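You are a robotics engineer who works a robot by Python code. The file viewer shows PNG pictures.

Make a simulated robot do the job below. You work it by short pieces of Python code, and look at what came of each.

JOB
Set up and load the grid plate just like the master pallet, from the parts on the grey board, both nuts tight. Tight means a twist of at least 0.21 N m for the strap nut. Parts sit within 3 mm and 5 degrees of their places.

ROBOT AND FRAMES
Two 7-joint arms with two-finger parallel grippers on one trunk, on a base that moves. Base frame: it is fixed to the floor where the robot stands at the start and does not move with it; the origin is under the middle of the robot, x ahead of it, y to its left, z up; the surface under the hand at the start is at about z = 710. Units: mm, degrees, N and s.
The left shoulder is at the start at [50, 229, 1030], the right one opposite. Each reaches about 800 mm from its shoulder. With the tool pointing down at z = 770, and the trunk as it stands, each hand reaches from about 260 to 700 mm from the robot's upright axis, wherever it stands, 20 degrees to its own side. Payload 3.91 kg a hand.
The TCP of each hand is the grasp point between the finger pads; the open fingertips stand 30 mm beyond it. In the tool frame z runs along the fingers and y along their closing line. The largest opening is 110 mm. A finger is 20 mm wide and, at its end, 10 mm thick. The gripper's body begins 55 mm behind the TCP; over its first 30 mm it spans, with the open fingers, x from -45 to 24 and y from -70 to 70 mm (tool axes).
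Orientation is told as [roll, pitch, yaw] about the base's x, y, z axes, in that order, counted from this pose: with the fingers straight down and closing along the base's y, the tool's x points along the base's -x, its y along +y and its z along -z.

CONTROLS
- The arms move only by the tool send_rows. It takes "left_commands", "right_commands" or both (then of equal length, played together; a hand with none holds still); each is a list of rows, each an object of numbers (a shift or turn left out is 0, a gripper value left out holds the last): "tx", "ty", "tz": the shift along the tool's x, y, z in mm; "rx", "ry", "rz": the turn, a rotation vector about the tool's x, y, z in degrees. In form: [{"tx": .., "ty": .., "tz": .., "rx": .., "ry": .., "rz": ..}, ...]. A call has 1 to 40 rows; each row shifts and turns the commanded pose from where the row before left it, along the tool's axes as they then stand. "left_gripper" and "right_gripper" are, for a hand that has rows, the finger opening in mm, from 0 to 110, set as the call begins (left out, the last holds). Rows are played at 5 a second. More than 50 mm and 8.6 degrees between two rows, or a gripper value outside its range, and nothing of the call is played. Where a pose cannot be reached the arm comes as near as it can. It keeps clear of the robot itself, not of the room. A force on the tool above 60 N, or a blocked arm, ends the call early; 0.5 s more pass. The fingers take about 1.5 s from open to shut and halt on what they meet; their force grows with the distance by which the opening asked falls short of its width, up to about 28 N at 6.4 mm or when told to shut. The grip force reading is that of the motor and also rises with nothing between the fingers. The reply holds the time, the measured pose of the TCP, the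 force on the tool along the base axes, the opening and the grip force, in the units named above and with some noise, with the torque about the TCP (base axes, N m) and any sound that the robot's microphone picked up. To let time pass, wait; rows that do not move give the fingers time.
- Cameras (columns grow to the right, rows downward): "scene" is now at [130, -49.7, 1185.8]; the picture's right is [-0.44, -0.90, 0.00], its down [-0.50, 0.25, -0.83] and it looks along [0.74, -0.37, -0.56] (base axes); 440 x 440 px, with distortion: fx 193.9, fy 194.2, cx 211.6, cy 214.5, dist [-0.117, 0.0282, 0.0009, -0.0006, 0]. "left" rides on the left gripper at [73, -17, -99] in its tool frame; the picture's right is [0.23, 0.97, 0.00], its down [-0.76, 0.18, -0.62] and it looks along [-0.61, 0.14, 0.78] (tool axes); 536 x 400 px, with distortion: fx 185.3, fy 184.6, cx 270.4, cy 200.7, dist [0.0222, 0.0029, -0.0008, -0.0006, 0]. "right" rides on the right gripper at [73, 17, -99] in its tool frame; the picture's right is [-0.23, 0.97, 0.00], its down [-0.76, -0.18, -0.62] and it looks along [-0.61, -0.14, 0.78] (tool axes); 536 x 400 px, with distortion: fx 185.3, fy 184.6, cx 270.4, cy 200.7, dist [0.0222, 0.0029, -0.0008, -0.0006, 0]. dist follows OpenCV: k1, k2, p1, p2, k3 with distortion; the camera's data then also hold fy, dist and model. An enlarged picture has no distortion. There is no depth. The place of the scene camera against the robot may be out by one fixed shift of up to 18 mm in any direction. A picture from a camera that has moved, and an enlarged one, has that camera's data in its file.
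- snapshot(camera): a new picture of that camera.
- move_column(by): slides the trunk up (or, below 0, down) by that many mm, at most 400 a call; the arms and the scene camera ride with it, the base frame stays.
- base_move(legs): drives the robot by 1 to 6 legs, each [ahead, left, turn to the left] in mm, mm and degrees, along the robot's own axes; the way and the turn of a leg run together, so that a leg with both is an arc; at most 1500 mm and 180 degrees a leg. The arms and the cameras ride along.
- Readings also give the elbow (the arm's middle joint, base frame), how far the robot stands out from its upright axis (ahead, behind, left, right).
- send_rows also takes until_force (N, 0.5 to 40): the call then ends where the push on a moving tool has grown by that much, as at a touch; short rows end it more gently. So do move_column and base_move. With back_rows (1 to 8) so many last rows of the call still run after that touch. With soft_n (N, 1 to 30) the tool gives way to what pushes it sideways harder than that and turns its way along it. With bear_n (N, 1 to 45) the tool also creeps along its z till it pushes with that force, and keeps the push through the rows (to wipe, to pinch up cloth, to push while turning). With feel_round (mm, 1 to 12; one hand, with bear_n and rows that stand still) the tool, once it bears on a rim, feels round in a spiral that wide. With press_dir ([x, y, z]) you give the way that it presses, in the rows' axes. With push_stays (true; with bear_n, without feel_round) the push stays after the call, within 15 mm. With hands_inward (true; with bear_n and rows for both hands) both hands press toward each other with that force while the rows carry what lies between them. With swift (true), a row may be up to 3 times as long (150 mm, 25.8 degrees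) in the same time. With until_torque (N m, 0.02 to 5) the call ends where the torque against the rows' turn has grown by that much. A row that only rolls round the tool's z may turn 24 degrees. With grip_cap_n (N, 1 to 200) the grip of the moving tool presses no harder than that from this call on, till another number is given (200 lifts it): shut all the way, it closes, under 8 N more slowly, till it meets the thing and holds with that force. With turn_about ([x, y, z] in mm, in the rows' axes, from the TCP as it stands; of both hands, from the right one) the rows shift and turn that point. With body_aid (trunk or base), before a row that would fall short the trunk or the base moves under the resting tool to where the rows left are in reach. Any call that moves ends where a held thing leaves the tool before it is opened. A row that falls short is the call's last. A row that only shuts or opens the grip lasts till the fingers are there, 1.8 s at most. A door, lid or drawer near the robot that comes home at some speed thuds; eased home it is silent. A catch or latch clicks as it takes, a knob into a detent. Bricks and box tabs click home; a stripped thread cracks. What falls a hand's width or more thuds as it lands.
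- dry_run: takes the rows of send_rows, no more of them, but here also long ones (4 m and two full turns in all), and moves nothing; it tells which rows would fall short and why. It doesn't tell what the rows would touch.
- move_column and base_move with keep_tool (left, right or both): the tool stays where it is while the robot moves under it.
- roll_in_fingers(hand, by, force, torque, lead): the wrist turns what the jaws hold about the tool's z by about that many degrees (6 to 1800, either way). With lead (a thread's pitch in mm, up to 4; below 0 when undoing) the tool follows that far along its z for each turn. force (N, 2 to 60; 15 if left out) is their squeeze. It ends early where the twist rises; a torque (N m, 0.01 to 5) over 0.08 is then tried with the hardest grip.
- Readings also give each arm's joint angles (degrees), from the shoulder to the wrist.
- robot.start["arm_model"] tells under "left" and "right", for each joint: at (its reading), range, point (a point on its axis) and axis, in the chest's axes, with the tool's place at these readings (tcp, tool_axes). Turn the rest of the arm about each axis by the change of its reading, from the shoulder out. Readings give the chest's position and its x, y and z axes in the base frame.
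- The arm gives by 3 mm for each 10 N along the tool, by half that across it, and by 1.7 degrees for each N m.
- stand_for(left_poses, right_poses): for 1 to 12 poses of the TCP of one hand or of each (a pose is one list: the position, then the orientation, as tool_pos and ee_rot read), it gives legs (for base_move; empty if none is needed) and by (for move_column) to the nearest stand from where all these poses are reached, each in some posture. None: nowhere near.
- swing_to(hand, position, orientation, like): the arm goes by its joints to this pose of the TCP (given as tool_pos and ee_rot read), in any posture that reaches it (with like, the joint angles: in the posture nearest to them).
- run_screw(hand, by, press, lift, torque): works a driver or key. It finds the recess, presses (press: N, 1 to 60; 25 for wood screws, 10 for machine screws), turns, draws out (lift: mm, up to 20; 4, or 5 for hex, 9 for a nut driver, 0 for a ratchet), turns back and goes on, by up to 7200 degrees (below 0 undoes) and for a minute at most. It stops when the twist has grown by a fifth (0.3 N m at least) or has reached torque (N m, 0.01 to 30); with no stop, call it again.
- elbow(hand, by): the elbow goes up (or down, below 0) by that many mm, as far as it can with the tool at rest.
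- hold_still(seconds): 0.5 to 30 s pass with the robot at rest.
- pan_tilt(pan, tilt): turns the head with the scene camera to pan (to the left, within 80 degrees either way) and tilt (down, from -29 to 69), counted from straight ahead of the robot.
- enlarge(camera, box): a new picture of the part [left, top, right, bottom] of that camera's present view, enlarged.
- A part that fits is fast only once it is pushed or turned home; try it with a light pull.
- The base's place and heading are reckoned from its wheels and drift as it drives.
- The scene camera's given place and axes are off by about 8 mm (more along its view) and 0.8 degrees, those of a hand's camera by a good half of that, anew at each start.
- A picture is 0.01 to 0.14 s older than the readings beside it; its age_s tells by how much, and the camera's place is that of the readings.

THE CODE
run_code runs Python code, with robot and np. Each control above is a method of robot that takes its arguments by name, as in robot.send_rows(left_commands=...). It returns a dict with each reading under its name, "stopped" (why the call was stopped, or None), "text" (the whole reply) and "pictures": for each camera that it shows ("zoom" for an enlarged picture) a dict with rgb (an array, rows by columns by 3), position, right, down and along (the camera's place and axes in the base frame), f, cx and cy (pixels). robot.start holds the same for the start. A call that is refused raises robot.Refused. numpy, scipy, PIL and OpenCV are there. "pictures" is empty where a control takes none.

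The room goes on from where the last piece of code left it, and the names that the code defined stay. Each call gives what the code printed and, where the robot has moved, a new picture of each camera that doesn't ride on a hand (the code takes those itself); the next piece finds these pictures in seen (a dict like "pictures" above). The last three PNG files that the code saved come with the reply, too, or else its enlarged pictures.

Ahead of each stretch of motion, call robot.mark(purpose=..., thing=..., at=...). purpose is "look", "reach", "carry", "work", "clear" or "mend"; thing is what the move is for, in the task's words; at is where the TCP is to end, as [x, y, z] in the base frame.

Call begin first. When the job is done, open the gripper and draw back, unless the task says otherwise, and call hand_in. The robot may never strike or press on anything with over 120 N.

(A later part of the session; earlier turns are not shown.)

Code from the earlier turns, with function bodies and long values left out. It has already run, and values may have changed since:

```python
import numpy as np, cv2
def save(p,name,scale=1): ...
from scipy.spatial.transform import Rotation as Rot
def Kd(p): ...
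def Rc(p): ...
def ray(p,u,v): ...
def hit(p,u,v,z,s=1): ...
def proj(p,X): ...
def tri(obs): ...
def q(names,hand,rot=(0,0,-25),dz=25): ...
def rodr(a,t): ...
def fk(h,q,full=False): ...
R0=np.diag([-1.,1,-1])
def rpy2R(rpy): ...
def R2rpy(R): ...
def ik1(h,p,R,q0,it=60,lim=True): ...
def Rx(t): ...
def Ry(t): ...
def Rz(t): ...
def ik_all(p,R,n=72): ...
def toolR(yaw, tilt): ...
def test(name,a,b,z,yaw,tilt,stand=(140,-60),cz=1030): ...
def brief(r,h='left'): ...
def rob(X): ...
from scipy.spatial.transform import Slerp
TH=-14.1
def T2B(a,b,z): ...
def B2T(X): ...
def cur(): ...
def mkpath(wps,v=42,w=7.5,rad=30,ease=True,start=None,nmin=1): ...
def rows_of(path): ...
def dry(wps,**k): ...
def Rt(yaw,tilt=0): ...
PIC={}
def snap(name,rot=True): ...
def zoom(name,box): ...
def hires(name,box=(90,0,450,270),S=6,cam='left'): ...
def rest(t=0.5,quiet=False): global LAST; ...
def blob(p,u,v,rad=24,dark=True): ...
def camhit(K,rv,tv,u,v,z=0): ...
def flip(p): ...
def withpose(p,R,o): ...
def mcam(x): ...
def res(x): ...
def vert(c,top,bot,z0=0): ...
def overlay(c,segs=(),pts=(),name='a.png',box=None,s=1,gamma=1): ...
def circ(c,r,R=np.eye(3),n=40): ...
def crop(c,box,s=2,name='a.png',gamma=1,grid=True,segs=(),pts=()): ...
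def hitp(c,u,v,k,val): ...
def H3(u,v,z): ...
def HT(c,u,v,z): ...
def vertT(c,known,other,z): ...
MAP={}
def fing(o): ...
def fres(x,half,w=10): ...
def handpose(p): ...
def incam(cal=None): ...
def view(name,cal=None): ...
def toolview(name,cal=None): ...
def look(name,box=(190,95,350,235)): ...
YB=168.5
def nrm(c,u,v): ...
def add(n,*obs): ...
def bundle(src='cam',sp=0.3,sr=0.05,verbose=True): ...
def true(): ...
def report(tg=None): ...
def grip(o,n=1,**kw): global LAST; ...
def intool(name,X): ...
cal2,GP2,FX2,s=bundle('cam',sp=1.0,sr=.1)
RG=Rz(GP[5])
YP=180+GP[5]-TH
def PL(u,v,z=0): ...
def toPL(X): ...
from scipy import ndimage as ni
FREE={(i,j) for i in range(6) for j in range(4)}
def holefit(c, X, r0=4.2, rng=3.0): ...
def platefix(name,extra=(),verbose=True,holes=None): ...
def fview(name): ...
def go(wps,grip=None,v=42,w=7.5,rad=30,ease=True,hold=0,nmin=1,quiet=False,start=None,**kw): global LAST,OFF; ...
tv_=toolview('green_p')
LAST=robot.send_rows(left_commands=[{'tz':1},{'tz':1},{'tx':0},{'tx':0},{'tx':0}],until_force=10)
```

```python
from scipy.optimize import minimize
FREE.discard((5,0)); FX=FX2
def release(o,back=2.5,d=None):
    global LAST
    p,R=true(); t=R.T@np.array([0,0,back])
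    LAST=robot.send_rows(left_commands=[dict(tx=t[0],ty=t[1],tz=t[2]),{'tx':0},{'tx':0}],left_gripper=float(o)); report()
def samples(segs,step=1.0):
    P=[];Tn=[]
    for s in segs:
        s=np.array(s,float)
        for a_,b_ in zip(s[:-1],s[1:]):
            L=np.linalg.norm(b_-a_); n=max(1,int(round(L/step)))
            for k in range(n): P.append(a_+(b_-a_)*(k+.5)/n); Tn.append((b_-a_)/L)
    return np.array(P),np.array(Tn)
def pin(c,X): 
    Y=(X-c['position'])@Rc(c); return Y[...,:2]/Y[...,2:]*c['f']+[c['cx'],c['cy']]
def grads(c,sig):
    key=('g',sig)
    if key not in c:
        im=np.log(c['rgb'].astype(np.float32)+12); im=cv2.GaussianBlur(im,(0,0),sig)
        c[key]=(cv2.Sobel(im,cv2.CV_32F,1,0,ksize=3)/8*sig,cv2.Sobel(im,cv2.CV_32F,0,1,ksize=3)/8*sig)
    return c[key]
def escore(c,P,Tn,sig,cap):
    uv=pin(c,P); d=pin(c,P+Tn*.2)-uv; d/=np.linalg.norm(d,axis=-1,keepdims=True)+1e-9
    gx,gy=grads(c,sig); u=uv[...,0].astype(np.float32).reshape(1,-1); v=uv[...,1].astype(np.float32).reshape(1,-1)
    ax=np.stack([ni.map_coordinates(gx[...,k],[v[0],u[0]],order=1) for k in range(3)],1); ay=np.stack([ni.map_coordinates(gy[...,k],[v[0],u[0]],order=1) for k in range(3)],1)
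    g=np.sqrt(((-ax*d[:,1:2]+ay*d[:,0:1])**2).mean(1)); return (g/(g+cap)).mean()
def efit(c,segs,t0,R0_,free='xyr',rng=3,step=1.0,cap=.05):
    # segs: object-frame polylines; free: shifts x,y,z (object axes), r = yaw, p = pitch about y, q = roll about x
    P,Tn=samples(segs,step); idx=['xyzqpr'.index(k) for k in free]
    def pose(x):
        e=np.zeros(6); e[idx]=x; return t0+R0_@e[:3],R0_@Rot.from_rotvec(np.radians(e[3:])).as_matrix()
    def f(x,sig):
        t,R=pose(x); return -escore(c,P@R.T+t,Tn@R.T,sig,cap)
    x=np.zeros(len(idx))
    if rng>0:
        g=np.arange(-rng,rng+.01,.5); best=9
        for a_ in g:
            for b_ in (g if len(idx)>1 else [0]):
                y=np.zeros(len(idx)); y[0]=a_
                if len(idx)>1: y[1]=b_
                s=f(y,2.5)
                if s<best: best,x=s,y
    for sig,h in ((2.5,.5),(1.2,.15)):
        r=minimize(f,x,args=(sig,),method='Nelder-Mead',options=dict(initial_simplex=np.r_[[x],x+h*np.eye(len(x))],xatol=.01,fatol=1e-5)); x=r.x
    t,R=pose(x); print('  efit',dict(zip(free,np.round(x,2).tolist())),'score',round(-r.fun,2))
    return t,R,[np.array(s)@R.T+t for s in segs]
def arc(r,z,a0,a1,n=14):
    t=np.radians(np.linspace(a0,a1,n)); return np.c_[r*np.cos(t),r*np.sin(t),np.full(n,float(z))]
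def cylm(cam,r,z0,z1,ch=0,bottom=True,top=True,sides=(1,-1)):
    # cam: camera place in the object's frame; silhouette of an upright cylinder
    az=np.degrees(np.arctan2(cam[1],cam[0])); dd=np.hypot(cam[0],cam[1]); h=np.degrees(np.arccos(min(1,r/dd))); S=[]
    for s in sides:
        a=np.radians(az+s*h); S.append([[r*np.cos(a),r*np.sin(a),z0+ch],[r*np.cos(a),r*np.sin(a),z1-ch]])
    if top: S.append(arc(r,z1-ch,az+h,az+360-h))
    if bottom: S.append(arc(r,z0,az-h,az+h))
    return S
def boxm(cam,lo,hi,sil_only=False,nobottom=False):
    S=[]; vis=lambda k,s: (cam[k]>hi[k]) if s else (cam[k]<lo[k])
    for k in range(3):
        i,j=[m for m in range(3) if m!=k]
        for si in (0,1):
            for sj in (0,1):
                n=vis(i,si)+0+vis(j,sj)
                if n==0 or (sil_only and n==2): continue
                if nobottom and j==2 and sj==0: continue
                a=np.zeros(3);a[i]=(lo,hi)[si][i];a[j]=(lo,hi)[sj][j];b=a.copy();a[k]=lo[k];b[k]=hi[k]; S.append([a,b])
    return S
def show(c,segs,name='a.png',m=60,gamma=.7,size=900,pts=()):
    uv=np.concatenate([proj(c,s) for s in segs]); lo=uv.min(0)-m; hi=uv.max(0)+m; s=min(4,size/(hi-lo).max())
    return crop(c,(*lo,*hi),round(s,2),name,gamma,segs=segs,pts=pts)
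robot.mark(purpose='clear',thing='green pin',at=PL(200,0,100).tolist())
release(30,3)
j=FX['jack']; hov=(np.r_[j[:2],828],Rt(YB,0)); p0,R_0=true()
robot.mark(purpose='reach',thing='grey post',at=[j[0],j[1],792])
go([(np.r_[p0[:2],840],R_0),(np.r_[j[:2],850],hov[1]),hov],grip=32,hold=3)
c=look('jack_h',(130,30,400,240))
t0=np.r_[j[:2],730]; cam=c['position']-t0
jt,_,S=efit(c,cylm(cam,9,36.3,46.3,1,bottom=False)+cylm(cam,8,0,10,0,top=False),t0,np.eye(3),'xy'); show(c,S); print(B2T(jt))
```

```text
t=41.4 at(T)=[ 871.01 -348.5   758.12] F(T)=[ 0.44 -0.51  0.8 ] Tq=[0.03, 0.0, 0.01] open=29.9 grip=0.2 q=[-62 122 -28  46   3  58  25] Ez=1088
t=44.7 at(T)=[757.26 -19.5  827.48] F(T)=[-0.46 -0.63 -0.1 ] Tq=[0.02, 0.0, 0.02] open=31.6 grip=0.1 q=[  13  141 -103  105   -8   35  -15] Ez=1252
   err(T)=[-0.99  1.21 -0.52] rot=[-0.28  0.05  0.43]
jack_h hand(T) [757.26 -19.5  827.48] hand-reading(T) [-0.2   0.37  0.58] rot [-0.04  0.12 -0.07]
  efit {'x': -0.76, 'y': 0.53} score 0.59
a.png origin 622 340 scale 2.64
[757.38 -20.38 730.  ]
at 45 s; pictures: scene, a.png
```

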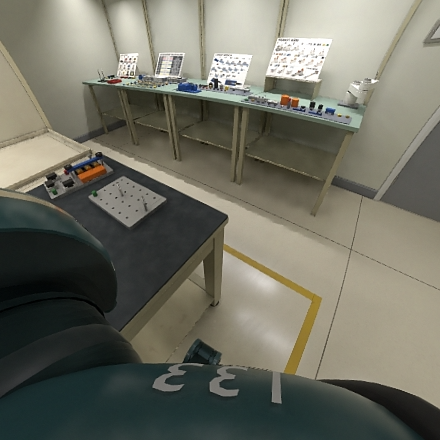

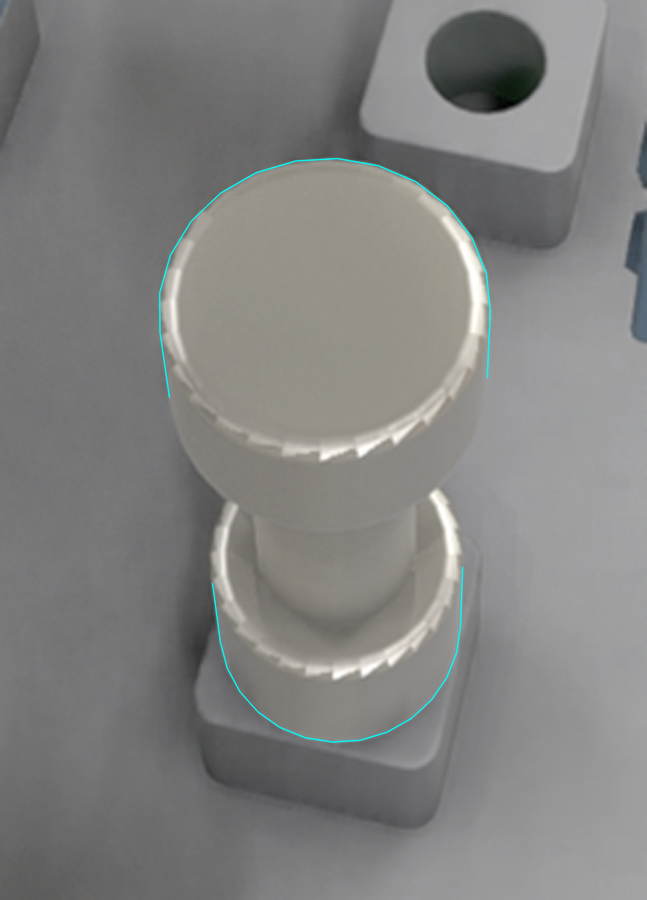

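```python
def shut(n=4,**kw):
    global LAST
    LAST=robot.send_rows(left_commands=[{'tx':0}]*n,left_gripper=0,**kw); report()
G=(np.r_[jt[:2],791],Rt(YB,0))
go([G],start=handpose(PIC['jack_h']),v=16,hold=1)
shut()
def inhand(name,segfun,t0,R0_,free='xy',rng=2,fn='a.png'):
    tv=toolview(name); cam=R0_.T@(tv['position']-t0)
    t,R,S=efit(tv,segfun(cam),t0,R0_,free,rng); show(tv,S,fn); print('  in hand',t,'rot',np.degrees(Rot.from_matrix(R0_.T@R).as_rotvec())); return t,R
jackm=lambda cam: cylm(cam,9,36.3,46.3,1,bottom=False,sides=())+cylm(cam,8,0,10,0,top=False)+[arc(9,36.3,-50+180,50+180)]
look('jack_g'); JH=inhand('jack_g',jackm,np.array([0,0,61.]),R0)
```

```text
t=45.9 at(T)=[758.81 -21.93 790.65] F(T)=[-0.32  0.02  0.  ] Tq=[0.01, 0.02, 0.0] open=31.6 grip=0.1 q=[  15  135 -104  104   -8   30  -15] Ez=1229
   err(T)=[ 1.43 -1.55 -0.35] rot=[-0.2   0.03 -0.07]
t=47.2 at(T)=[757.84 -21.71 791.3 ] F(T)=[-0.48 -0.53  0.6 ] Tq=[0.02, -0.01, -0.02] open=16.8 grip=27.5 q=[  14  136 -104  104   -8   30  -15] Ez=1228
jack_g hand(T) [757.85 -21.71 791.31] hand-reading(T) [-0.06  1.14  1.31] rot [-0.21  0.08  0.03]
  efit {'x': 0.23, 'y': -0.07} score 0.51
a.png origin 309 157 scale 2.23
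  in hand [-0.23 -0.07 61.  ] rot [0. 0. 0.]
at 47 s; pictures: scene, a.png
```

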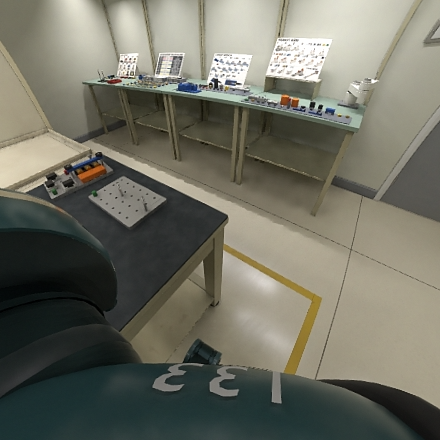

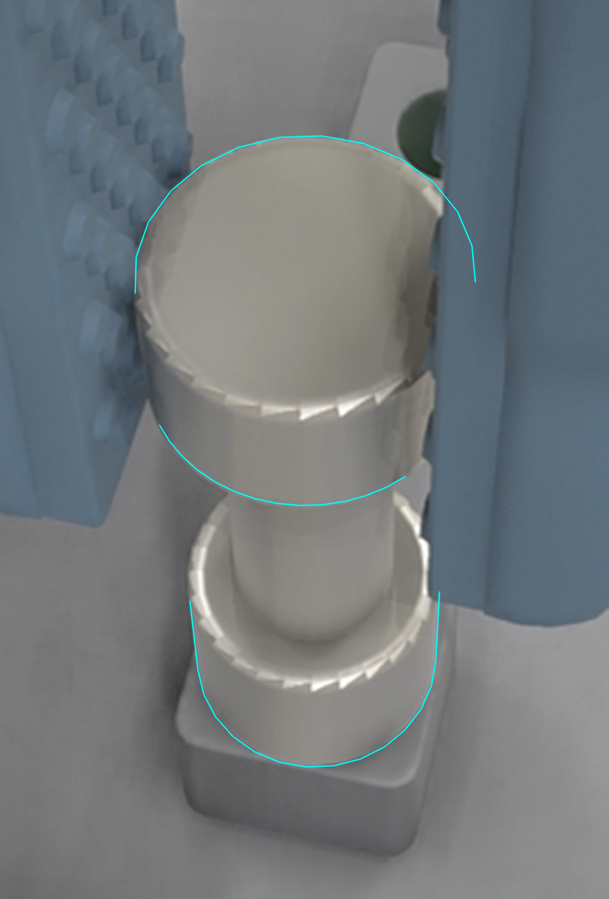

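```python
def play(path,grip=None,hold=0,**kw):
    global LAST
    rows=rows_of(path)+[{'tx':0}]*hold
    while rows:
        part,rows=rows[:40],rows[40:]
        a=dict(left_commands=part,**kw)
        if grip is not None: a['left_gripper']=float(grip)
        LAST=robot.send_rows(**a)
        if LAST['stopped']: break
def travel(wps,lift=(4,8,14),land=(12,5),d0=(0,0,1),d1=(0,0,1),grip=None,hold=3,v=42,w=7.5,rad=30,test=True):
    p0,R_0=true(); path=[(p0,R_0)]; d0=np.array(d0,float); d1=np.array(d1,float)
    for s in lift: path.append((path[-1][0]+d0*s,R_0))
    pe,Re=wps[-1]; tail=[(pe,Re)]
    for s in land[::-1]: tail.insert(0,(tail[0][0]+d1*s,Re))
    mid=mkpath(list(wps[:-1])+[tail[0]],v,w,rad,True,start=path[-1])
    path=path+mid[1:]+tail[1:]
    if test:
        rows=rows_of(path)
        if len(rows)<=40:
            t=robot.dry_run(left_commands=rows)['text']
            if 'every row is in reach' not in t: print('NOT MOVED:',t); return False
    play(path,grip,hold); report(wps[-1]); return not LAST['stopped']
def handfor(tobj,Robj,H):
    # hand pose that puts the held object (pose H in the tool frame) at this pose
    Rh=Robj@H[1].T; return tobj-Rh@H[0],Rh
RPL=Rt(YP,0)@R0
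robot.mark(purpose='carry',thing='grey post',at=PL(0,-120,61).tolist())
p0,R_0=true(); hov=handfor(PL(0,-120,19),RPL,JH)
if travel([(np.r_[p0[:2],880],R_0),(np.r_[hov[0][:2],880],hov[1]),hov]):
    look('jack_p',(130,30,400,240)); platefix('jack_p'); JH=inhand('jack_p',jackm,*JH,'xyp',0)
    overlay(fview('jack_p'),[circ(PL(40*i,-40*j),4.2) for i,j in FREE],name='b.png',s=.6);
```

```text
NOT MOVED: left hand would fall short: row 8, 9, 10, 11, 12, 13, 14, 15, 16, 17 (row 8: joint 1, 2 at its end (1 is at the shoulder); short by 34.0 mm and 1.0 degrees; another posture of the arm reaches the last pose; with body_aid the robot looks for a place from which the rows are in reach)
at 47 s; pictures: scene
```

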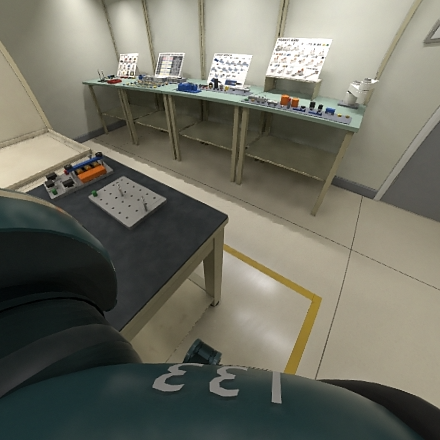

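```python
def chest(): return np.array(LAST['chest position']),np.array(LAST['chest axes']).T
def sols(pose,n=72,cz=None):
    c_,A=chest(); 
    if cz: c_=np.r_[c_[:2],cz]
    o,D=ik_all(A.T@(pose[0]-c_),A.T@pose[1],n); return [x for x in o if x[1][5]>0 and x[2][2]>-70],D
def fam(name,pose):
    o,D=sols(pose); s=f'{name:12s} D={D:.0f}'
    for lab,f in (('B',lambda q:q[4]<-15),('F',lambda q:q[4]>15 and q[2]>0)):
        oo=[x for x in o if f(x[1])]
        if oo:
            m,q_,E=max(oo,key=lambda x:x[0]); s+=f' | {lab} m={m:.0f} {np.round(q_).astype(int)} Ez={E[2]:.0f}'
        else: s+=f' | {lab} none'
    print(s)
def tipP(X,R,d=30): return (np.array(X,float)-R[:,2]*d,R)
for n,z_,yaw,t in [('v1',735,YB,0),('v2',735,YB,0),('orange',735,YB,0),('nest1',733,YB,0),('nest2',733,YB,-15),('nest2',733,YB-90,0),('nest2',733,YB+90,0),('nest3',733,YB,-20),('yellow',735,YB,0),('red',735,YB,-25),('bar1',750,YB,-45),('bar2',750,YB,-45),('bar3',750,YB,-45),('bar1',750,20,45),('bar3',750,20,45),('blk1',725,90,0),('blk1',725,270,0),('blk2',725,154,-15),('nut1',722,YB,0),('nut2',722,YB,0)]:
    fam(f'{n} {yaw:.0f} {t}',tipP(T2B(*MAP[n][:2],z_),Rt(yaw,t)))
fam('strap',tipP(T2B(981,41,722),Rt(YB,-20))); fam('blk3',tipP(T2B(1012,-8,725),Rt(YB,-25)))
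for n,uvz,yaw,t in [('jack',(0,-120,31),180,0),('rail',(40,-40,5),180,0),('N1',(140,0,3),180,0),('N2',(200,-60,3),90,0),('N2',(200,-60,3),270,0),('N3',(180,-120,3),180,-20),('red',(120,-120,5),180,-25),('bar',(4,-64,24),270,45),('bar',(76,-64,24),270,45),('bar',(4,-64,24),90,-45),('strap',(40,-60,40),180,-20),('nutA',(-28,-60,50),180,0),('nutB',(108,-60,50),180,0)]:
    fam(f'{n} {yaw:.0f} {t}',tipP(PL(*uvz),Rt(yaw,t)))
```

```text
v1 168 0     D=397 | B m=15 [ 17 132 -98 106 -26  27   5] Ez=184 | F m=47 [120  47 100 106  77  54 -69] Ez=97
v2 168 0     D=495 | B m=24 [  26  123 -104   79  -21   43   -5] Ez=133 | F m=49 [118  60  98  79  69  62 -56] Ez=60
orange 168 0 D=503 | B m=11 [  50  136 -133   77  -22   44  -27] Ez=128 | F m=43 [127  81  74  77  80  71 -80] Ez=20
nest1 168 0  D=439 | B m=10 [  36  137 -126   96  -16   32  -24] Ez=167 | F m=49 [118  69  88  96  82  66 -85] Ez=44
nest2 168 -15 D=543 | B m=15 [  62  132 -131   62  -25   40  -26] Ez=80 | F m=45 [ 97  86 102  62  95  69 -74] Ez=-4
nest2 78 0   D=588 | B m=21 [  79  125 -126   39  -49   69 -109] Ez=19 | F m=29 [ 100   93  101   39   73   76 -143] Ez=-11
nest2 258 0  D=588 | B m=21 [  79  125 -126   39  -49   69   71] Ez=19 | F m=39 [100  93 101  39  73  76  37] Ez=-11
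nest3 168 -20 D=595 | B m=22 [  90  125 -123   34  -54   54  -22] Ez=-9 | F m=51 [109  96  95  34  88  63 -56] Ez=-19
yellow 168 0 D=580 | B m=40 [  33  106 -107   44  -19   61   -8] Ez=54 | F m=45 [125  75 102  44  48  67 -32] Ez=32
red 168 -25  D=578 | B m=34 [  43  106 -113   46  -20   34   -9] Ez=43 | F m=41 [127  76 106  46  63  43 -43] Ez=28
bar1 168 -45 D=388 | B none | F m=31 [ 139   76   75  109  133   78 -127] Ez=44
bar2 168 -45 D=429 | B none | F m=31 [ 126   75   87   98  133   70 -117] Ez=36
bar3 168 -45 D=494 | B m=16 [  64  131 -122   80 -127    4   77] Ez=75 | F m=38 [ 132   72   92   80  125   48 -105] Ez=53
bar1 20 45   D=352 | B none | F m=13 [109  62 105 117 151  56  77] Ez=35
bar3 20 45   D=485 | B m=30 [  13  116 -102   82 -134   16  -37] Ez=115 | F m=37 [107  60 110  82 127  25 111] Ez=33
blk1 90 0    D=433 | B m=21 [ 17 126 -89  97 -33  33 -62] Ez=157 | F m=41 [ 126   47  106   97   64   47 -131] Ez=112
blk1 270 0   D=433 | B m=21 [ 17 126 -89  97 -33  33 118] Ez=157 | F m=41 [126  47 106  97  64  47  49] Ez=112
blk2 154 -15 D=565 | B m=41 [ 27 106 -92  53 -27  42 -12] Ez=57 | F m=40 [ 70  58 107  53 110  74 -52] Ez=-56
nut1 168 0   D=515 | B m=24 [  39  123 -120   73  -18   44  -16] Ez=113 | F m=49 [113  71  96  73  73  66 -62] Ez=30
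nut2 168 0   D=500 | B m=30 [ 20 117 -89  78 -30  44  11] Ez=117 | F m=40 [ 92  49 107  78  84  72 -48] Ez=2
strap        D=576 | B m=24 [  81  122 -123   47  -53   46   -9] Ez=13 | F m=44 [108  84 103  47  84  57 -57] Ez=-1
blk3         D=580 | B m=28 [  91  119 -119   45  -69   45   -1] Ez=-12 | F m=42 [116  82 105  45  78  49 -53] Ez=6
jack 180 0   D=491 | B m=37 [  98   78 -110   81  -86   78   92] Ez=5 | F m=27 [106   5 120  81  67  63  13] Ez=75
rail 180 0   D=466 | B m=47 [-12 100 -13  88 -78  65  85] Ez=44 | F m=33 [ 99  10 113  88  79  66  -5] Ez=40
N1 180 0     D=525 | B m=48 [ -3  97 -25  69 -72  67  63] Ez=29 | F m=40 [ 90  27 106  69  85  75  -6] Ez=-7
N2 90 0      D=606 | B m=37 [  82   67 -108   22  -67   78  -48] Ez=-25 | F m=36 [ 83  47 111  22  76  79 -69] Ez=-31
N2 270 0     D=606 | B m=37 [  82   67 -108   22  -67   78  132] Ez=-25 | F m=36 [ 83  47 111  22  76  79 111] Ez=-31
N3 180 -20   D=568 | B m=46 [  80   71  -97   51 -102   69   74] Ez=-23 | F m=45 [81 22 99 51 87 61 18] Ez=-45
red 180 -25  D=515 | B m=42 [  87   75 -105   73 -111   72   94] Ez=-10 | F m=31 [ 92   8 113  73  74  44  14] Ez=5
bar 270 45   D=377 | B m=15 [ 32 112 -76 111 -62   1 157] Ez=84 | F m=27 [101  15 120 111 127  86  43] Ez=45
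bar 270 45   D=439 | B m=39 [ 56 108 -91  96 -37  16 125] Ez=43 | F m=29 [ 99  25 118  96 123  85  48] Ez=32
bar 90 -45   D=377 | B m=36 [ 55 111 -91 111 -91   9   0] Ez=52 | F m=27 [ 101   15  120  111  127   86 -137] Ez=45
strap 180 -20 D=423 | B m=43 [ -21  103    0  100 -102   72  107] Ez=56 | F m=23 [111   0 122 100  71  37   1] Ez=102
nutA 180 0   D=425 | B m=43 [-14 104  -4  99 -79  70  98] Ez=66 | F m=24 [117   2 123  99  64  55   4] Ez=130
nutB 180 0   D=526 | B m=35 [-31 108   0  69 -62  67  67] Ez=73 | F m=39 [ 98  20 106  69  76  76   3] Ez=34
at 47 s; pictures: none, as the robot has not moved
```

```python
def plan(wps,lift=(4,8,14),land=(12,5),d0=(0,0,1),d1=(0,0,1),v=42,w=7.5,rad=30):
    p0,R_0=true(); path=[(p0,R_0)]; d0=np.array(d0,float); d1=np.array(d1,float)
    for s in lift: path.append((path[-1][0]+d0*s,R_0))
    pe,Re=wps[-1]; tail=[(pe,Re)]
    for s in land[::-1]: tail.insert(0,(tail[0][0]+d1*s,Re))
    mid=mkpath(list(wps[:-1])+[tail[0]],v,w,rad,True,start=path[-1])
    return path+mid[1:]+tail[1:]
def test(path):
    rows=rows_of(path); r=robot.dry_run(left_commands=rows); print(len(rows),r['text'][:260]); return r
r=test(plan([(np.r_[p0[:2],850],R_0),(np.r_[hov[0][:2],880],hov[1]),hov])); print(r.keys())
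test(plan([(np.r_[p0[:2],850],R_0),(np.r_[hov[0][:2],880],hov[1]),hov],v=20))
test(plan([(np.r_[p0[:2],850],R_0),(T2B(840,-260,860),hov[1]),(T2B(720,-470,875),hov[1]),hov]))
test(plan([(np.r_[p0[:2],850],R_0),(T2B(640,-260,850),hov[1]),(np.r_[hov[0][:2],875],hov[1]),hov]))
test(plan([(np.r_[p0[:2],850],R_0),(T2B(720,-260,860),Rt(135,0)),(np.r_[hov[0][:2],875],Rt(90,0)),(hov[0],Rt(90,0))]))
def fam(name,pose):
    c_,A=chest(); o,D=ik_all(A.T@(pose[0]-c_),A.T@pose[1],120); s=f'{name:12s} D={D:.0f}'
    oo=[x for x in o if x[1][2]<30 and x[2][2]>-60 and (abs(x[1][4])<125 if x[1][5]>0 else abs(x[1][4])<80)]
    if oo:
        m,q_,E=max(oo,key=lambda x:x[0]); s+=f' | m={m:.0f} {np.round(q_).astype(int)} Ez={E[2]:.0f}'
    print(s)
for n in ('bar1','bar2','bar3'):
    for yaw,t in ((YB,-45),(140,-45),(120,-45),(90,-45),(20,45),(40,45)):
        for z_ in (750,830): fam(f'{n} {yaw:.0f} {t} {z_}',tipP(T2B(*MAP[n][:2],z_),Rt(yaw,t)))
```

```text
20 every row is in reach
dict_keys(['stopped', 'text', 'every row is in reach', 'pictures'])
34 every row is in reach
21 every row is in reach
20 left hand would fall short: row 7, 8, 9, 10, 11, 12, 13, 14, 15, 16 (row 7: joint 2 at its end (1 is at the shoulder); short by 38.0 mm and 2.0 degrees; another posture of the arm reaches the last pose; with body_aid the robot looks for a place from which the 
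21 every row is in reach
bar1 168 -45 750 D=388 | m=31 [ -35  104 -110  109  -48  -77   52] Ez=51
bar1 168 -45 830 D=370 | m=28 [ -37  112 -119  113  -56  -82   60] Ez=88
bar1 140 -45 750 D=454 | m=18 [ -31   92 -124   92  -59  -97   44] Ez=1
bar1 140 -45 830 D=439 | m=10 [ -34   98 -131   96  -62 -105   50] Ez=31
bar1 120 -45 750 D=506 | m=8 [ -52   84 -109   76  -64 -107   38] Ez=-25
bar1 120 -45 830 D=493 | m=3 [  47  144 -144   80   43   63 -128] Ez=156
bar1 90 -45 750 D=578 | m=7 [  82  140 -140   46   -1   83 -126] Ez=15
bar1 90 -45 830 D=566 | m=7 [  65  140 -138   52   12   86 -128] Ez=83
bar1 20 45 750 D=352 | m=30 [ -30  117 -100  117  -26  -47 -124] Ez=107
bar1 20 45 830 D=332 | m=21 [ -44  126 -103  122  -43  -50 -103] Ez=125
bar1 40 45 750 D=361 | m=25 [ -35  122  -90  115   -4  -27 -126] Ez=119
bar1 40 45 830 D=342 | m=15 [-50 132 -94 120 -43 -29 -82] Ez=125
bar2 168 -45 750 D=429 | m=34 [ -27  107 -113   98  -51  -65   57] Ez=66
bar2 168 -45 830 D=413 | m=31 [ -35  114 -116  102  -58  -71   68] Ez=97
bar2 140 -45 750 D=492 | m=24 [ -30   93 -123   80  -59  -89   53] Ez=4
bar2 140 -45 830 D=478 | m=17 [ -38   99 -125   85  -60  -98   59] Ez=31
bar2 120 -45 750 D=545 | m=13 [ -43   82 -120   62  -58 -102   50] Ez=-36
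bar2 120 -45 830 D=532 | m=8 [  53  139 -139   67   37   63 -117] Ez=124
bar2 90 -45 750 D=619
bar2 90 -45 830 D=608 | m=15 [  86  129 -129   20   -9  100 -116] Ez=-1
bar2 20 45 750 D=402 | m=30 [ -32  117  -96  105  -29  -35 -119] Ez=104
bar2 20 45 830 D=384 | m=21 [ -44  126 -100  110  -48  -40  -94] Ez=122
bar2 40 45 750 D=415 | m=27 [ -29  120  -90  102   10  -16 -142] Ez=120
bar2 40 45 830 D=398 | m=17 [-48 130 -92 106 -57 -19 -67] Ez=124
bar3 168 -45 750 D=494 | m=38 [ -26  109 -100   80  -59  -42   69] Ez=75
bar3 168 -45 830 D=481 | m=30 [ -35  117 -104   84  -65  -50   82] Ez=106
bar3 140 -45 750 D=547 | m=34 [ -29   96 -113   61  -67  -70   68] Ez=15
bar3 140 -45 830 D=534 | m=29 [ -37  103 -116   66  -65  -79   74] Ez=46
bar3 120 -45 750 D=597 | m=25 [ -41   80 -121   32  -56  -86   72] Ez=-48
bar3 120 -45 830 D=586 | m=20 [  70  127 -125   41    8   62  -91] Ez=46
bar3 90 -45 750 D=675
bar3 90 -45 830 D=665
bar3 20 45 750 D=485 | m=32 [ -26  115  -86   82  -13  -10 -137] Ez=101
bar3 20 45 830 D=471 | m=22 [-39 125 -90  87 -72 -17 -68] Ez=126
bar3 40 45 750 D=509 | m=35 [  6 112 -91  75 -94  31 -60] Ez=99
bar3 40 45 830 D=496 | m=23 [ 13 124 -90  79 -88  36 -72] Ez=151
at 47 s; pictures: scene
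```

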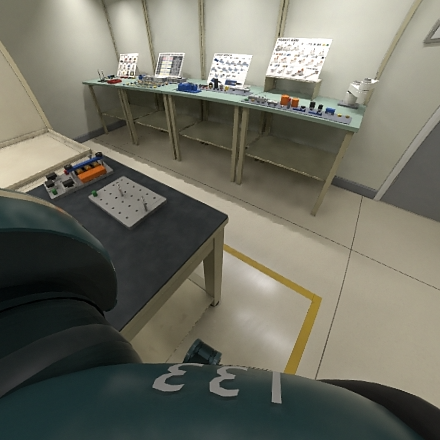

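```python
robot.mark(purpose='carry',thing='grey post',at=PL(0,-120,61).tolist())
if travel([(np.r_[p0[:2],850],R_0),(T2B(800,-260,865),hov[1]),(np.r_[hov[0][:2],880],hov[1]),hov]):
    look('jack_p',(130,30,400,240)); platefix('jack_p'); JH=inhand('jack_p',jackm,*JH,'xyp',0)
    overlay(fview('jack_p'),[circ(PL(40*i,-40*j),4.2) for i,j in FREE],name='b.png',s=.6);
```

```text
t=52.1 at(T)=[ 671.04 -468.98  804.3 ] F(T)=[-0.46  0.61 -0.3 ] Tq=[0.0, 0.02, 0.01] open=16.8 grip=27.9 q=[-41 132  -7  81 -38  51  74] Ez=1169
   err(T)=[-1.41 -0.64 -1.5 ] rot=[ 0.23  0.29 -0.23]
jack_p hand(T) [ 671.05 -468.99  804.31] hand-reading(T) [-0.74 -0.84  1.91] rot [-0.05  0.1  -0.03]
 platefix jack_p: [(0, 1), (0, 2), (0, 3), (1, 1), (1, 2), (1, 3)] r=4.17 corr(T)=[0.53 0.08 0.55] rot=[ 0.02 -0.   -0.03] rms=0.11px  hand(PL)=[  -0.65 -120.64   79.06]
  efit {'x': 0.21, 'y': 0.08, 'p': -0.48} score 0.56
a.png origin 608 188 scale 2.24
  in hand [-0.44  0.01 61.  ] rot [ 0.   -0.48  0.  ]
at 52 s; pictures: scene, a.png, b.png
```

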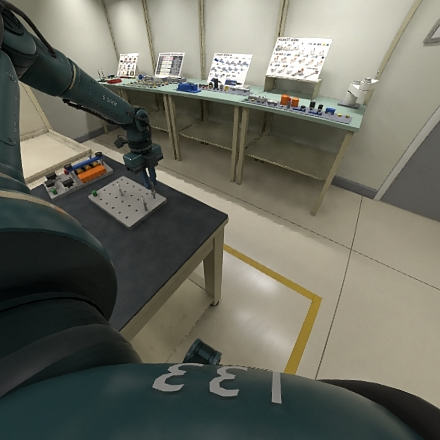

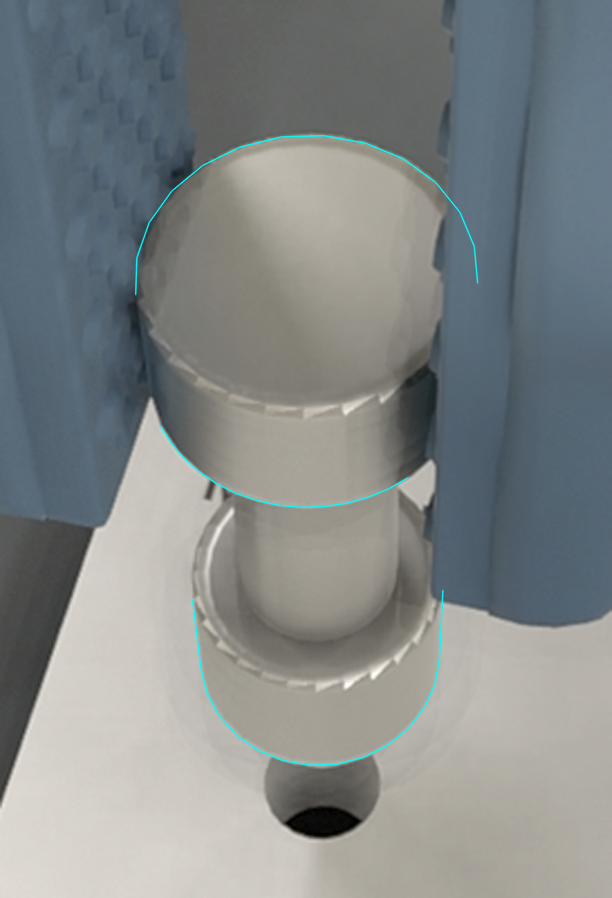

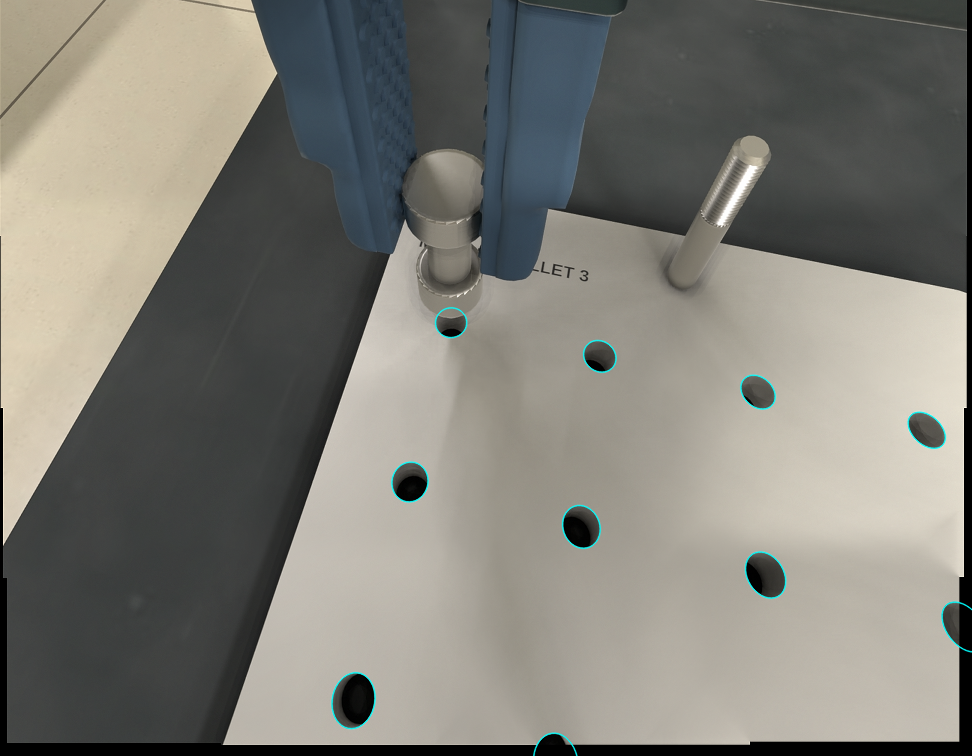

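```python
def insert(name,tobj,Robj,H,above=13.5,over=3.0,force=8,step=3.0,after=None,box=(130,30,400,240),hold=2,extra=()):
    st=PIC[name]['fix']; ph,Rh=handfor(tobj,Robj,H); up=np.array([0,0,1.])
    path=[st,(ph+up*above,Rh),(ph+up*(above-1),Rh)]
    n=int(np.ceil((above-1+over)/step))
    for z_ in np.linspace(above-1,-over,n+1)[1:]: path.append((ph+up*z_,Rh))
    play(path,hold=hold,until_force=force); report()
    if after:
        look(after,box); p,R=platefix(after); o=p+R@H[0]
        print('  object at',toPL(o),'wanted',toPL(tobj),'rot err',B2T(np.degrees(Rot.from_matrix(R@H[1]@Robj.T).as_rotvec())))
insert('jack_p',PL(0,-120),RPL,JH,after='jack_p2')
c=fview('jack_p2'); show(c,[circ(PL(0,-120),8),circ(PL(0,-120,45.3),9)]);
```

```text
t=54.3 at(T)=[ 671.29 -467.58  786.57] F(T)=[-0.12  0.48  6.7 ] Tq=[0.07, 0.03, -0.02] open=16.8 grip=27.9 q=[-44 132  -7  81 -38  48  75] Ez=1165
jack_p2 hand(T) [ 671.29 -467.58  786.57] hand-reading(T) [-0.23  0.32  1.77] rot [ 0.01 -0.08  0.03]
 platefix jack_p2: [(0, 1), (0, 2), (1, 1), (1, 2), (1, 3)] r=4.17 corr(T)=[ 1.   -0.34  0.43] rot=[ 0.01  0.02 -0.02] rms=0.13px  hand(PL)=[   0.07 -119.65   61.19]
  object at [   0.32 -119.73    0.19] wanted [  -0. -120.    0.] rot err [-0.06 -0.18  0.21]
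a.png origin 606 187 scale 2.25
at 54 s; pictures: scene, a.png
```

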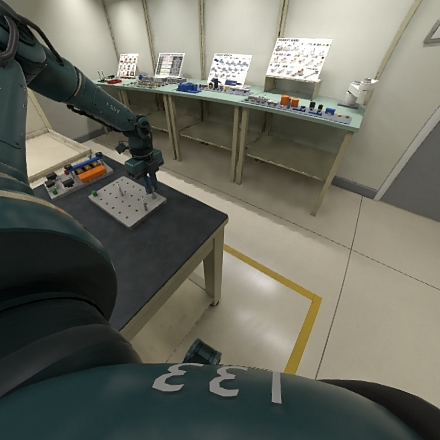

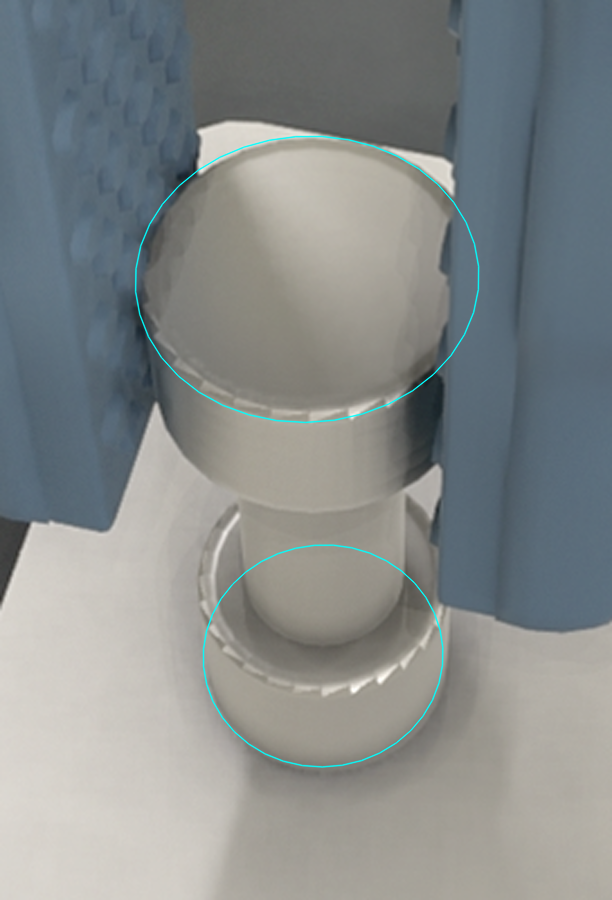

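```python
FREE.discard((0,3))
def railm(cam,skip=0):
    hw=7.85; S=[]; prof=[]
    for k in range(3):
        x0=-54+36*k; prof+=[(x0,21.4),(x0+4.8,21.4),(x0+15,10.7),(x0+21,10.7),(x0+31.2,21.4),(x0+36,21.4)]
    for s in (1,-1):
        for (xa,za),(xb,zb_) in zip(prof[:-1],prof[1:]):
            if xb>xa and max(abs(xa),abs(xb))>skip: S.append([[xa,s*hw,za],[xb,s*hw,zb_]])
        if s*cam[1]>hw: S+=[[[-54,s*hw,0],[-max(skip,1),s*hw,0]],[[max(skip,1),s*hw,0],[54,s*hw,0]]]
    for x,z_ in [(-54,21.4),(54,21.4),(-18,21.4),(18,21.4)]+[(x,10.7) for x in (-39,-33,-3,3,33,39)]: S.append([[x,-hw,z_],[x,hw,z_]])
    return S
def onboard(name,segfun,t0,R0_,free='xyr',rng=3,fn='a.png',pic=None):
    c=pic or view(name); cam=R0_.T@(c['position']-t0); t,R,S=efit(c,segfun(cam),t0,R0_,free,rng); show(c,S,fn)
    print('  at(T)',B2T(t),'yaw',round(np.degrees(np.arctan2(R[1,0],R[0,0]))-TH,2)); return t,R
robot.mark(purpose='clear',thing='grey post',at=PL(0,-120,120).tolist())
release(30,3)
YB=168.9; RB=Rz(TH+YB-180)
v1=T2B(750.6,-65.7,730); hov=(v1+[0,0,85],Rt(YB,0)); p0,R_0=true()
robot.mark(purpose='reach',thing='V-rail',at=(v1+[0,0,32.5]).tolist())
if travel([(np.r_[p0[:2],850],R_0),(T2B(770,-260,850),hov[1]),(np.r_[hov[0][:2],840],hov[1]),hov],land=(5,),grip=30):
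    look('v1_h',(150,10,390,240)); O=onboard('v1_h',railm,v1,RB)
```

```text
t=55.0 at(T)=[ 671.28 -467.53  786.37] F(T)=[-0.    0.41 -0.2 ] Tq=[-0.03, -0.01, -0.02] open=29.4 grip=0.1 q=[-44 132  -7  82 -38  48  75] Ez=1164
t=59.1 at(T)=[752.97 -65.81 814.16] F(T)=[-0.61  0.36  0.1 ] Tq=[0.01, -0.02, -0.01] open=29.4 grip=0.1 q=[ 31 141 -96 107 -45  40  20] Ez=1225
   err(T)=[ 2.37 -0.11 -0.84] rot=[-0.2   0.04  0.03]
v1_h hand(T) [752.98 -65.8  814.16] hand-reading(T) [0.68 0.01 0.96] rot [-0.14  0.17 -0.07]
  efit {'x': -0.68, 'y': 0.65, 'r': 0.09} score 0.56
a.png origin 472 137 scale 1.09
  at(T) [750.06 -64.93 730.  ] yaw -11.01
at 59 s; pictures: scene, a.png
```

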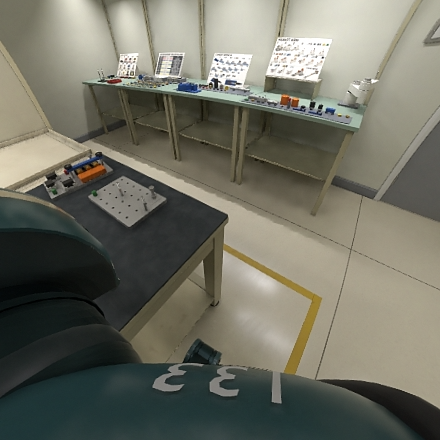

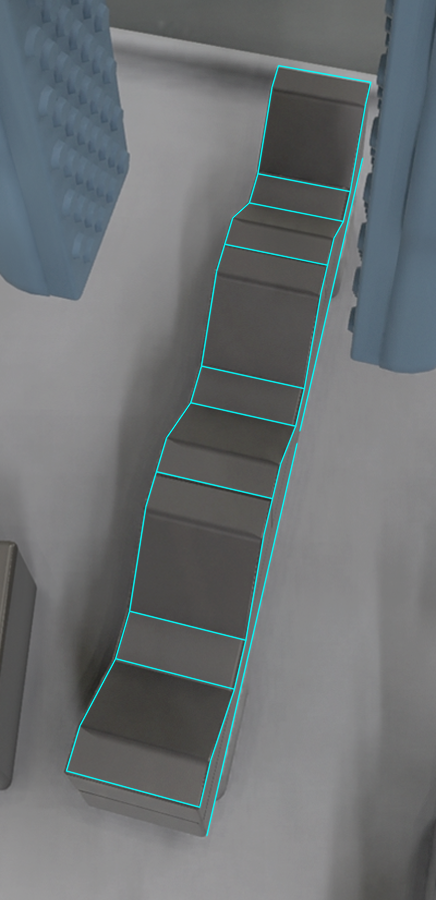

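```python
HR=(np.array([0,0,32.8]),(Rz(180)@R0).T)   # object pose in the tool frame: camera at the object's +x end
G=handfor(O[0],O[1],HR); print(R2rpy(G[1]))
go([G],start=handpose(PIC['v1_h']),v=16,hold=1)
shut()
look('v1_g',(130,0,400,250)); H=inhand('v1_g',lambda cam:railm(cam,15),*HR,'xyr')
```

```text
[  0.     0.   154.89]
t=60.6 at(T)=[749.   -64.45 763.24] F(T)=[-0.61 -0.46  0.  ] Tq=[0.02, 0.02, 0.01] open=29.4 grip=0.1 q=[  31  134 -101  106  -46   33   21] Ez=1198
   err(T)=[-1.05  0.48  0.44] rot=[ 0.18  0.34 -0.14]
t=62.0 at(T)=[748.98 -64.47 763.36] F(T)=[ 0.12 -0.07  0.1 ] Tq=[0.01, 0.02, 0.03] open=15.7 grip=28.1 q=[  31  134 -101  106  -46   33   21] Ez=1198
v1_g hand(T) [748.98 -64.47 763.35] hand-reading(T) [-0.1   0.4   2.15] rot [-0.05  0.11 -0.05]
  efit {'x': 0.92, 'y': 0.13, 'r': 0.21} score 0.42
a.png origin 439 0 scale 0.9
  in hand [ 0.92 -0.13 32.8 ] rot [0.   0.   0.21]
at 62 s; pictures: scene, a.png
```

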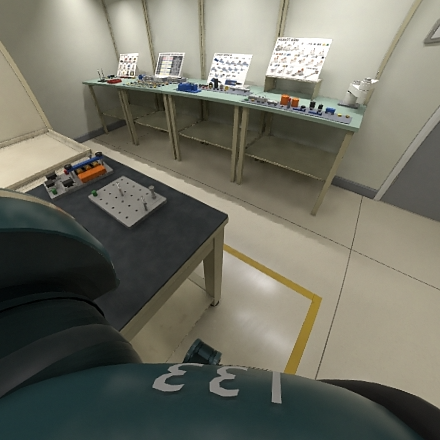

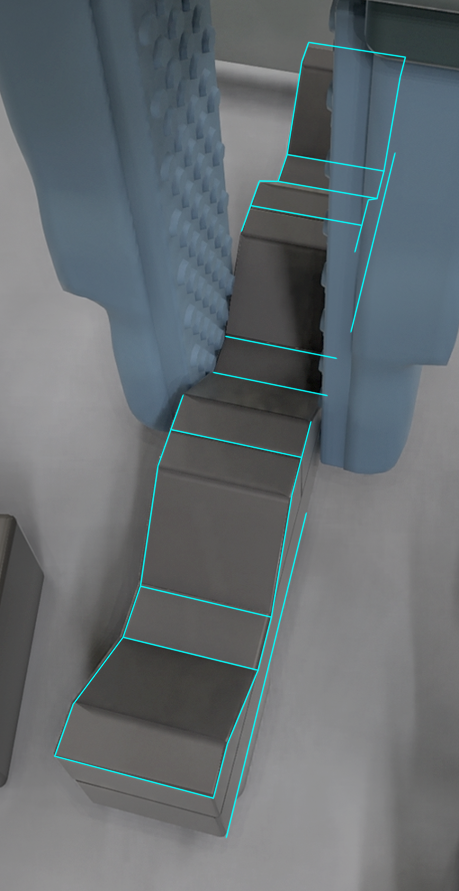

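```python
def carry(name,target,Robj,H,zc=850,via=((790,-260),),above=19,zend=None,**k):
    p0,R_0=true(); hov=handfor(target+[0,0,above],Robj,H); dz=hov[1][:,2]
    way=[(np.r_[p0[:2],zc],R_0)]
    for i,v_ in enumerate(via):
        way.append((T2B(v_[0],v_[1],v_[2] if len(v_)>2 else zc),Slerp([0,1],Rot.from_matrix([R_0,hov[1]]))([(i+1)/(len(via)+1)*1.2 if len(via)<3 else (i+1)/(len(via)+1)]).as_matrix()[0]))
    way+=[(np.r_[hov[0][:2],zend or zc],hov[1]),hov]
    return travel(way,**k)
robot.mark(purpose='carry',thing='V-rail',at=PL(40,-80,33).tolist())
if carry('v1',PL(40,-80),RG,H):
    look('v1_p',(100,0,420,250)); platefix('v1_p'); H=inhand('v1_p',lambda cam:railm(cam,15),*H,'xyrzp',0)
    overlay(fview('v1_p'),[circ(PL(40*i,-40*j),4.2) for i,j in FREE],name='b.png',s=.55);
```

```text
t=66.5 at(T)=[ 713.66 -428.91  777.57] F(T)=[ 0.   -0.41  0.3 ] Tq=[-0.03, 0.03, -0.03] open=15.7 grip=27.8 q=[-38 124 -11  81 -44  49  71] Ez=1152
   err(T)=[ 2.42 -0.58 -0.03] rot=[ 0.09 -0.4  -0.09]
v1_p hand(T) [ 713.66 -428.91  777.57] hand-reading(T) [2.04 1.19 1.47] rot [-0.01  0.   -0.11]
 platefix v1_p: [(0, 0), (0, 1), (1, 0), (1, 1), (1, 3), (2, 0), (2, 1), (2, 3), (3, 1), (3, 2), (3, 3)] r=4.20 corr(T)=[-1.12 -0.25 -0.47] rot=[0.05 0.1  0.13] rms=0.10px  hand(PL)=[ 40.38 -80.95  51.3 ]
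  efit {'x': 0.3, 'y': 0.0, 'r': -0.01, 'z': 0.3, 'p': -0.44} score 0.51
a.png origin 557 0 scale 0.9
  in hand [ 1.22 -0.13 32.5 ] rot [-0.   -0.44 -0.01]
at 67 s; pictures: scene, a.png, b.png
```

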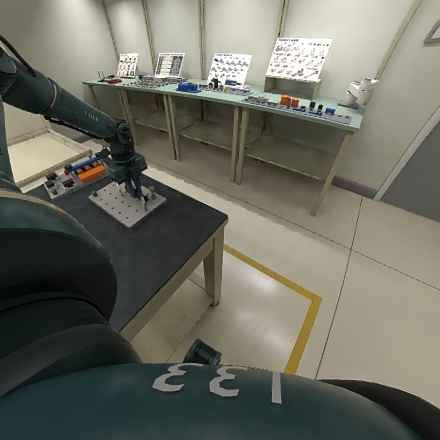

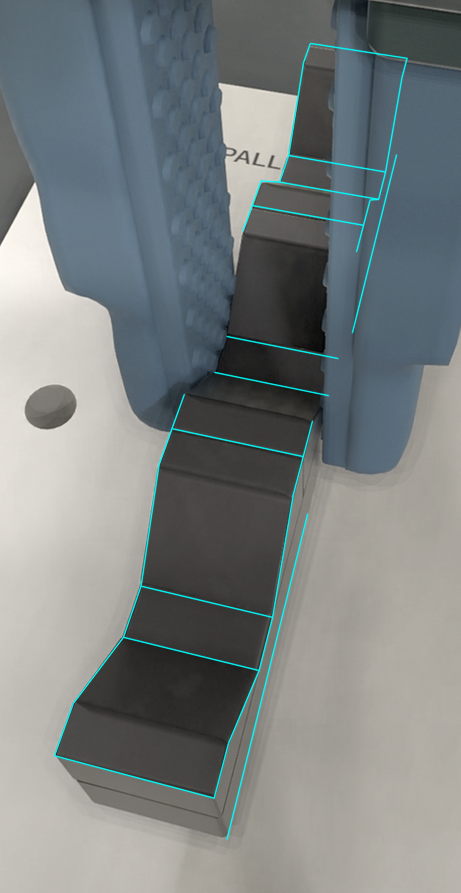

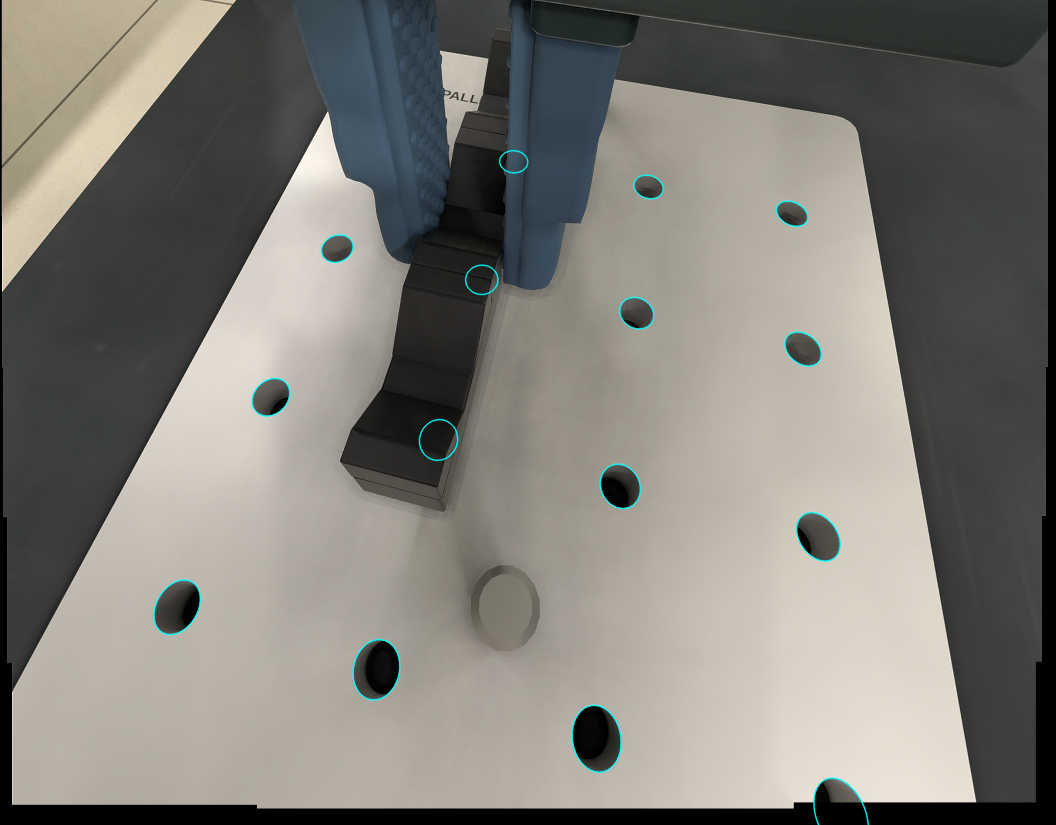

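```python
insert('v1_p',PL(40,-80),RG,H,after='v1_p2',box=(100,0,420,250))
c=fview('v1_p2'); show(c,[np.array(s)@RG.T+PL(40,-80) for s in railm(RG.T@(c['position']-PL(40,-80)))]);
```

```text
t=69.0 at(T)=[ 710.64 -428.29  759.38] F(T)=[0.29 0.49 0.7 ] Tq=[0.02, 0.0, 0.0] open=15.7 grip=28.3 q=[-41 123 -10  81 -44  47  71] Ez=1139
   STOPPED: stopped in row 10 (left hand): the force on the tool changed by as much as was asked; the commanded pose now lies on the row's line, as far along as the tool got
   ["stopped in row 10 (left hand): the force on the tool changed by as much as was asked; the commanded pose now lies on the row's line, as far along as the tool got"]
v1_p2 hand(T) [ 710.64 -428.29  759.38] hand-reading(T) [ 0.43 -0.11  1.58] rot [-0.22  0.11 -0.04]
 platefix v1_p2: [(0, 0), (0, 1), (1, 0), (1, 1), (1, 3), (2, 0), (2, 1), (2, 3), (3, 2), (3, 3)] r=4.18 corr(T)=[0.23 0.41 0.29] rot=[ 0.09 -0.01  0.03] rms=0.12px  hand(PL)=[ 38.7  -79.68  33.86]
  object at [ 39.72 -79.75   1.36] wanted [ 40. -80.   0.] rot err [-0.35 -0.1   0.  ]
a.png origin 555 0 scale 0.9
at 69 s; pictures: scene, a.png
```

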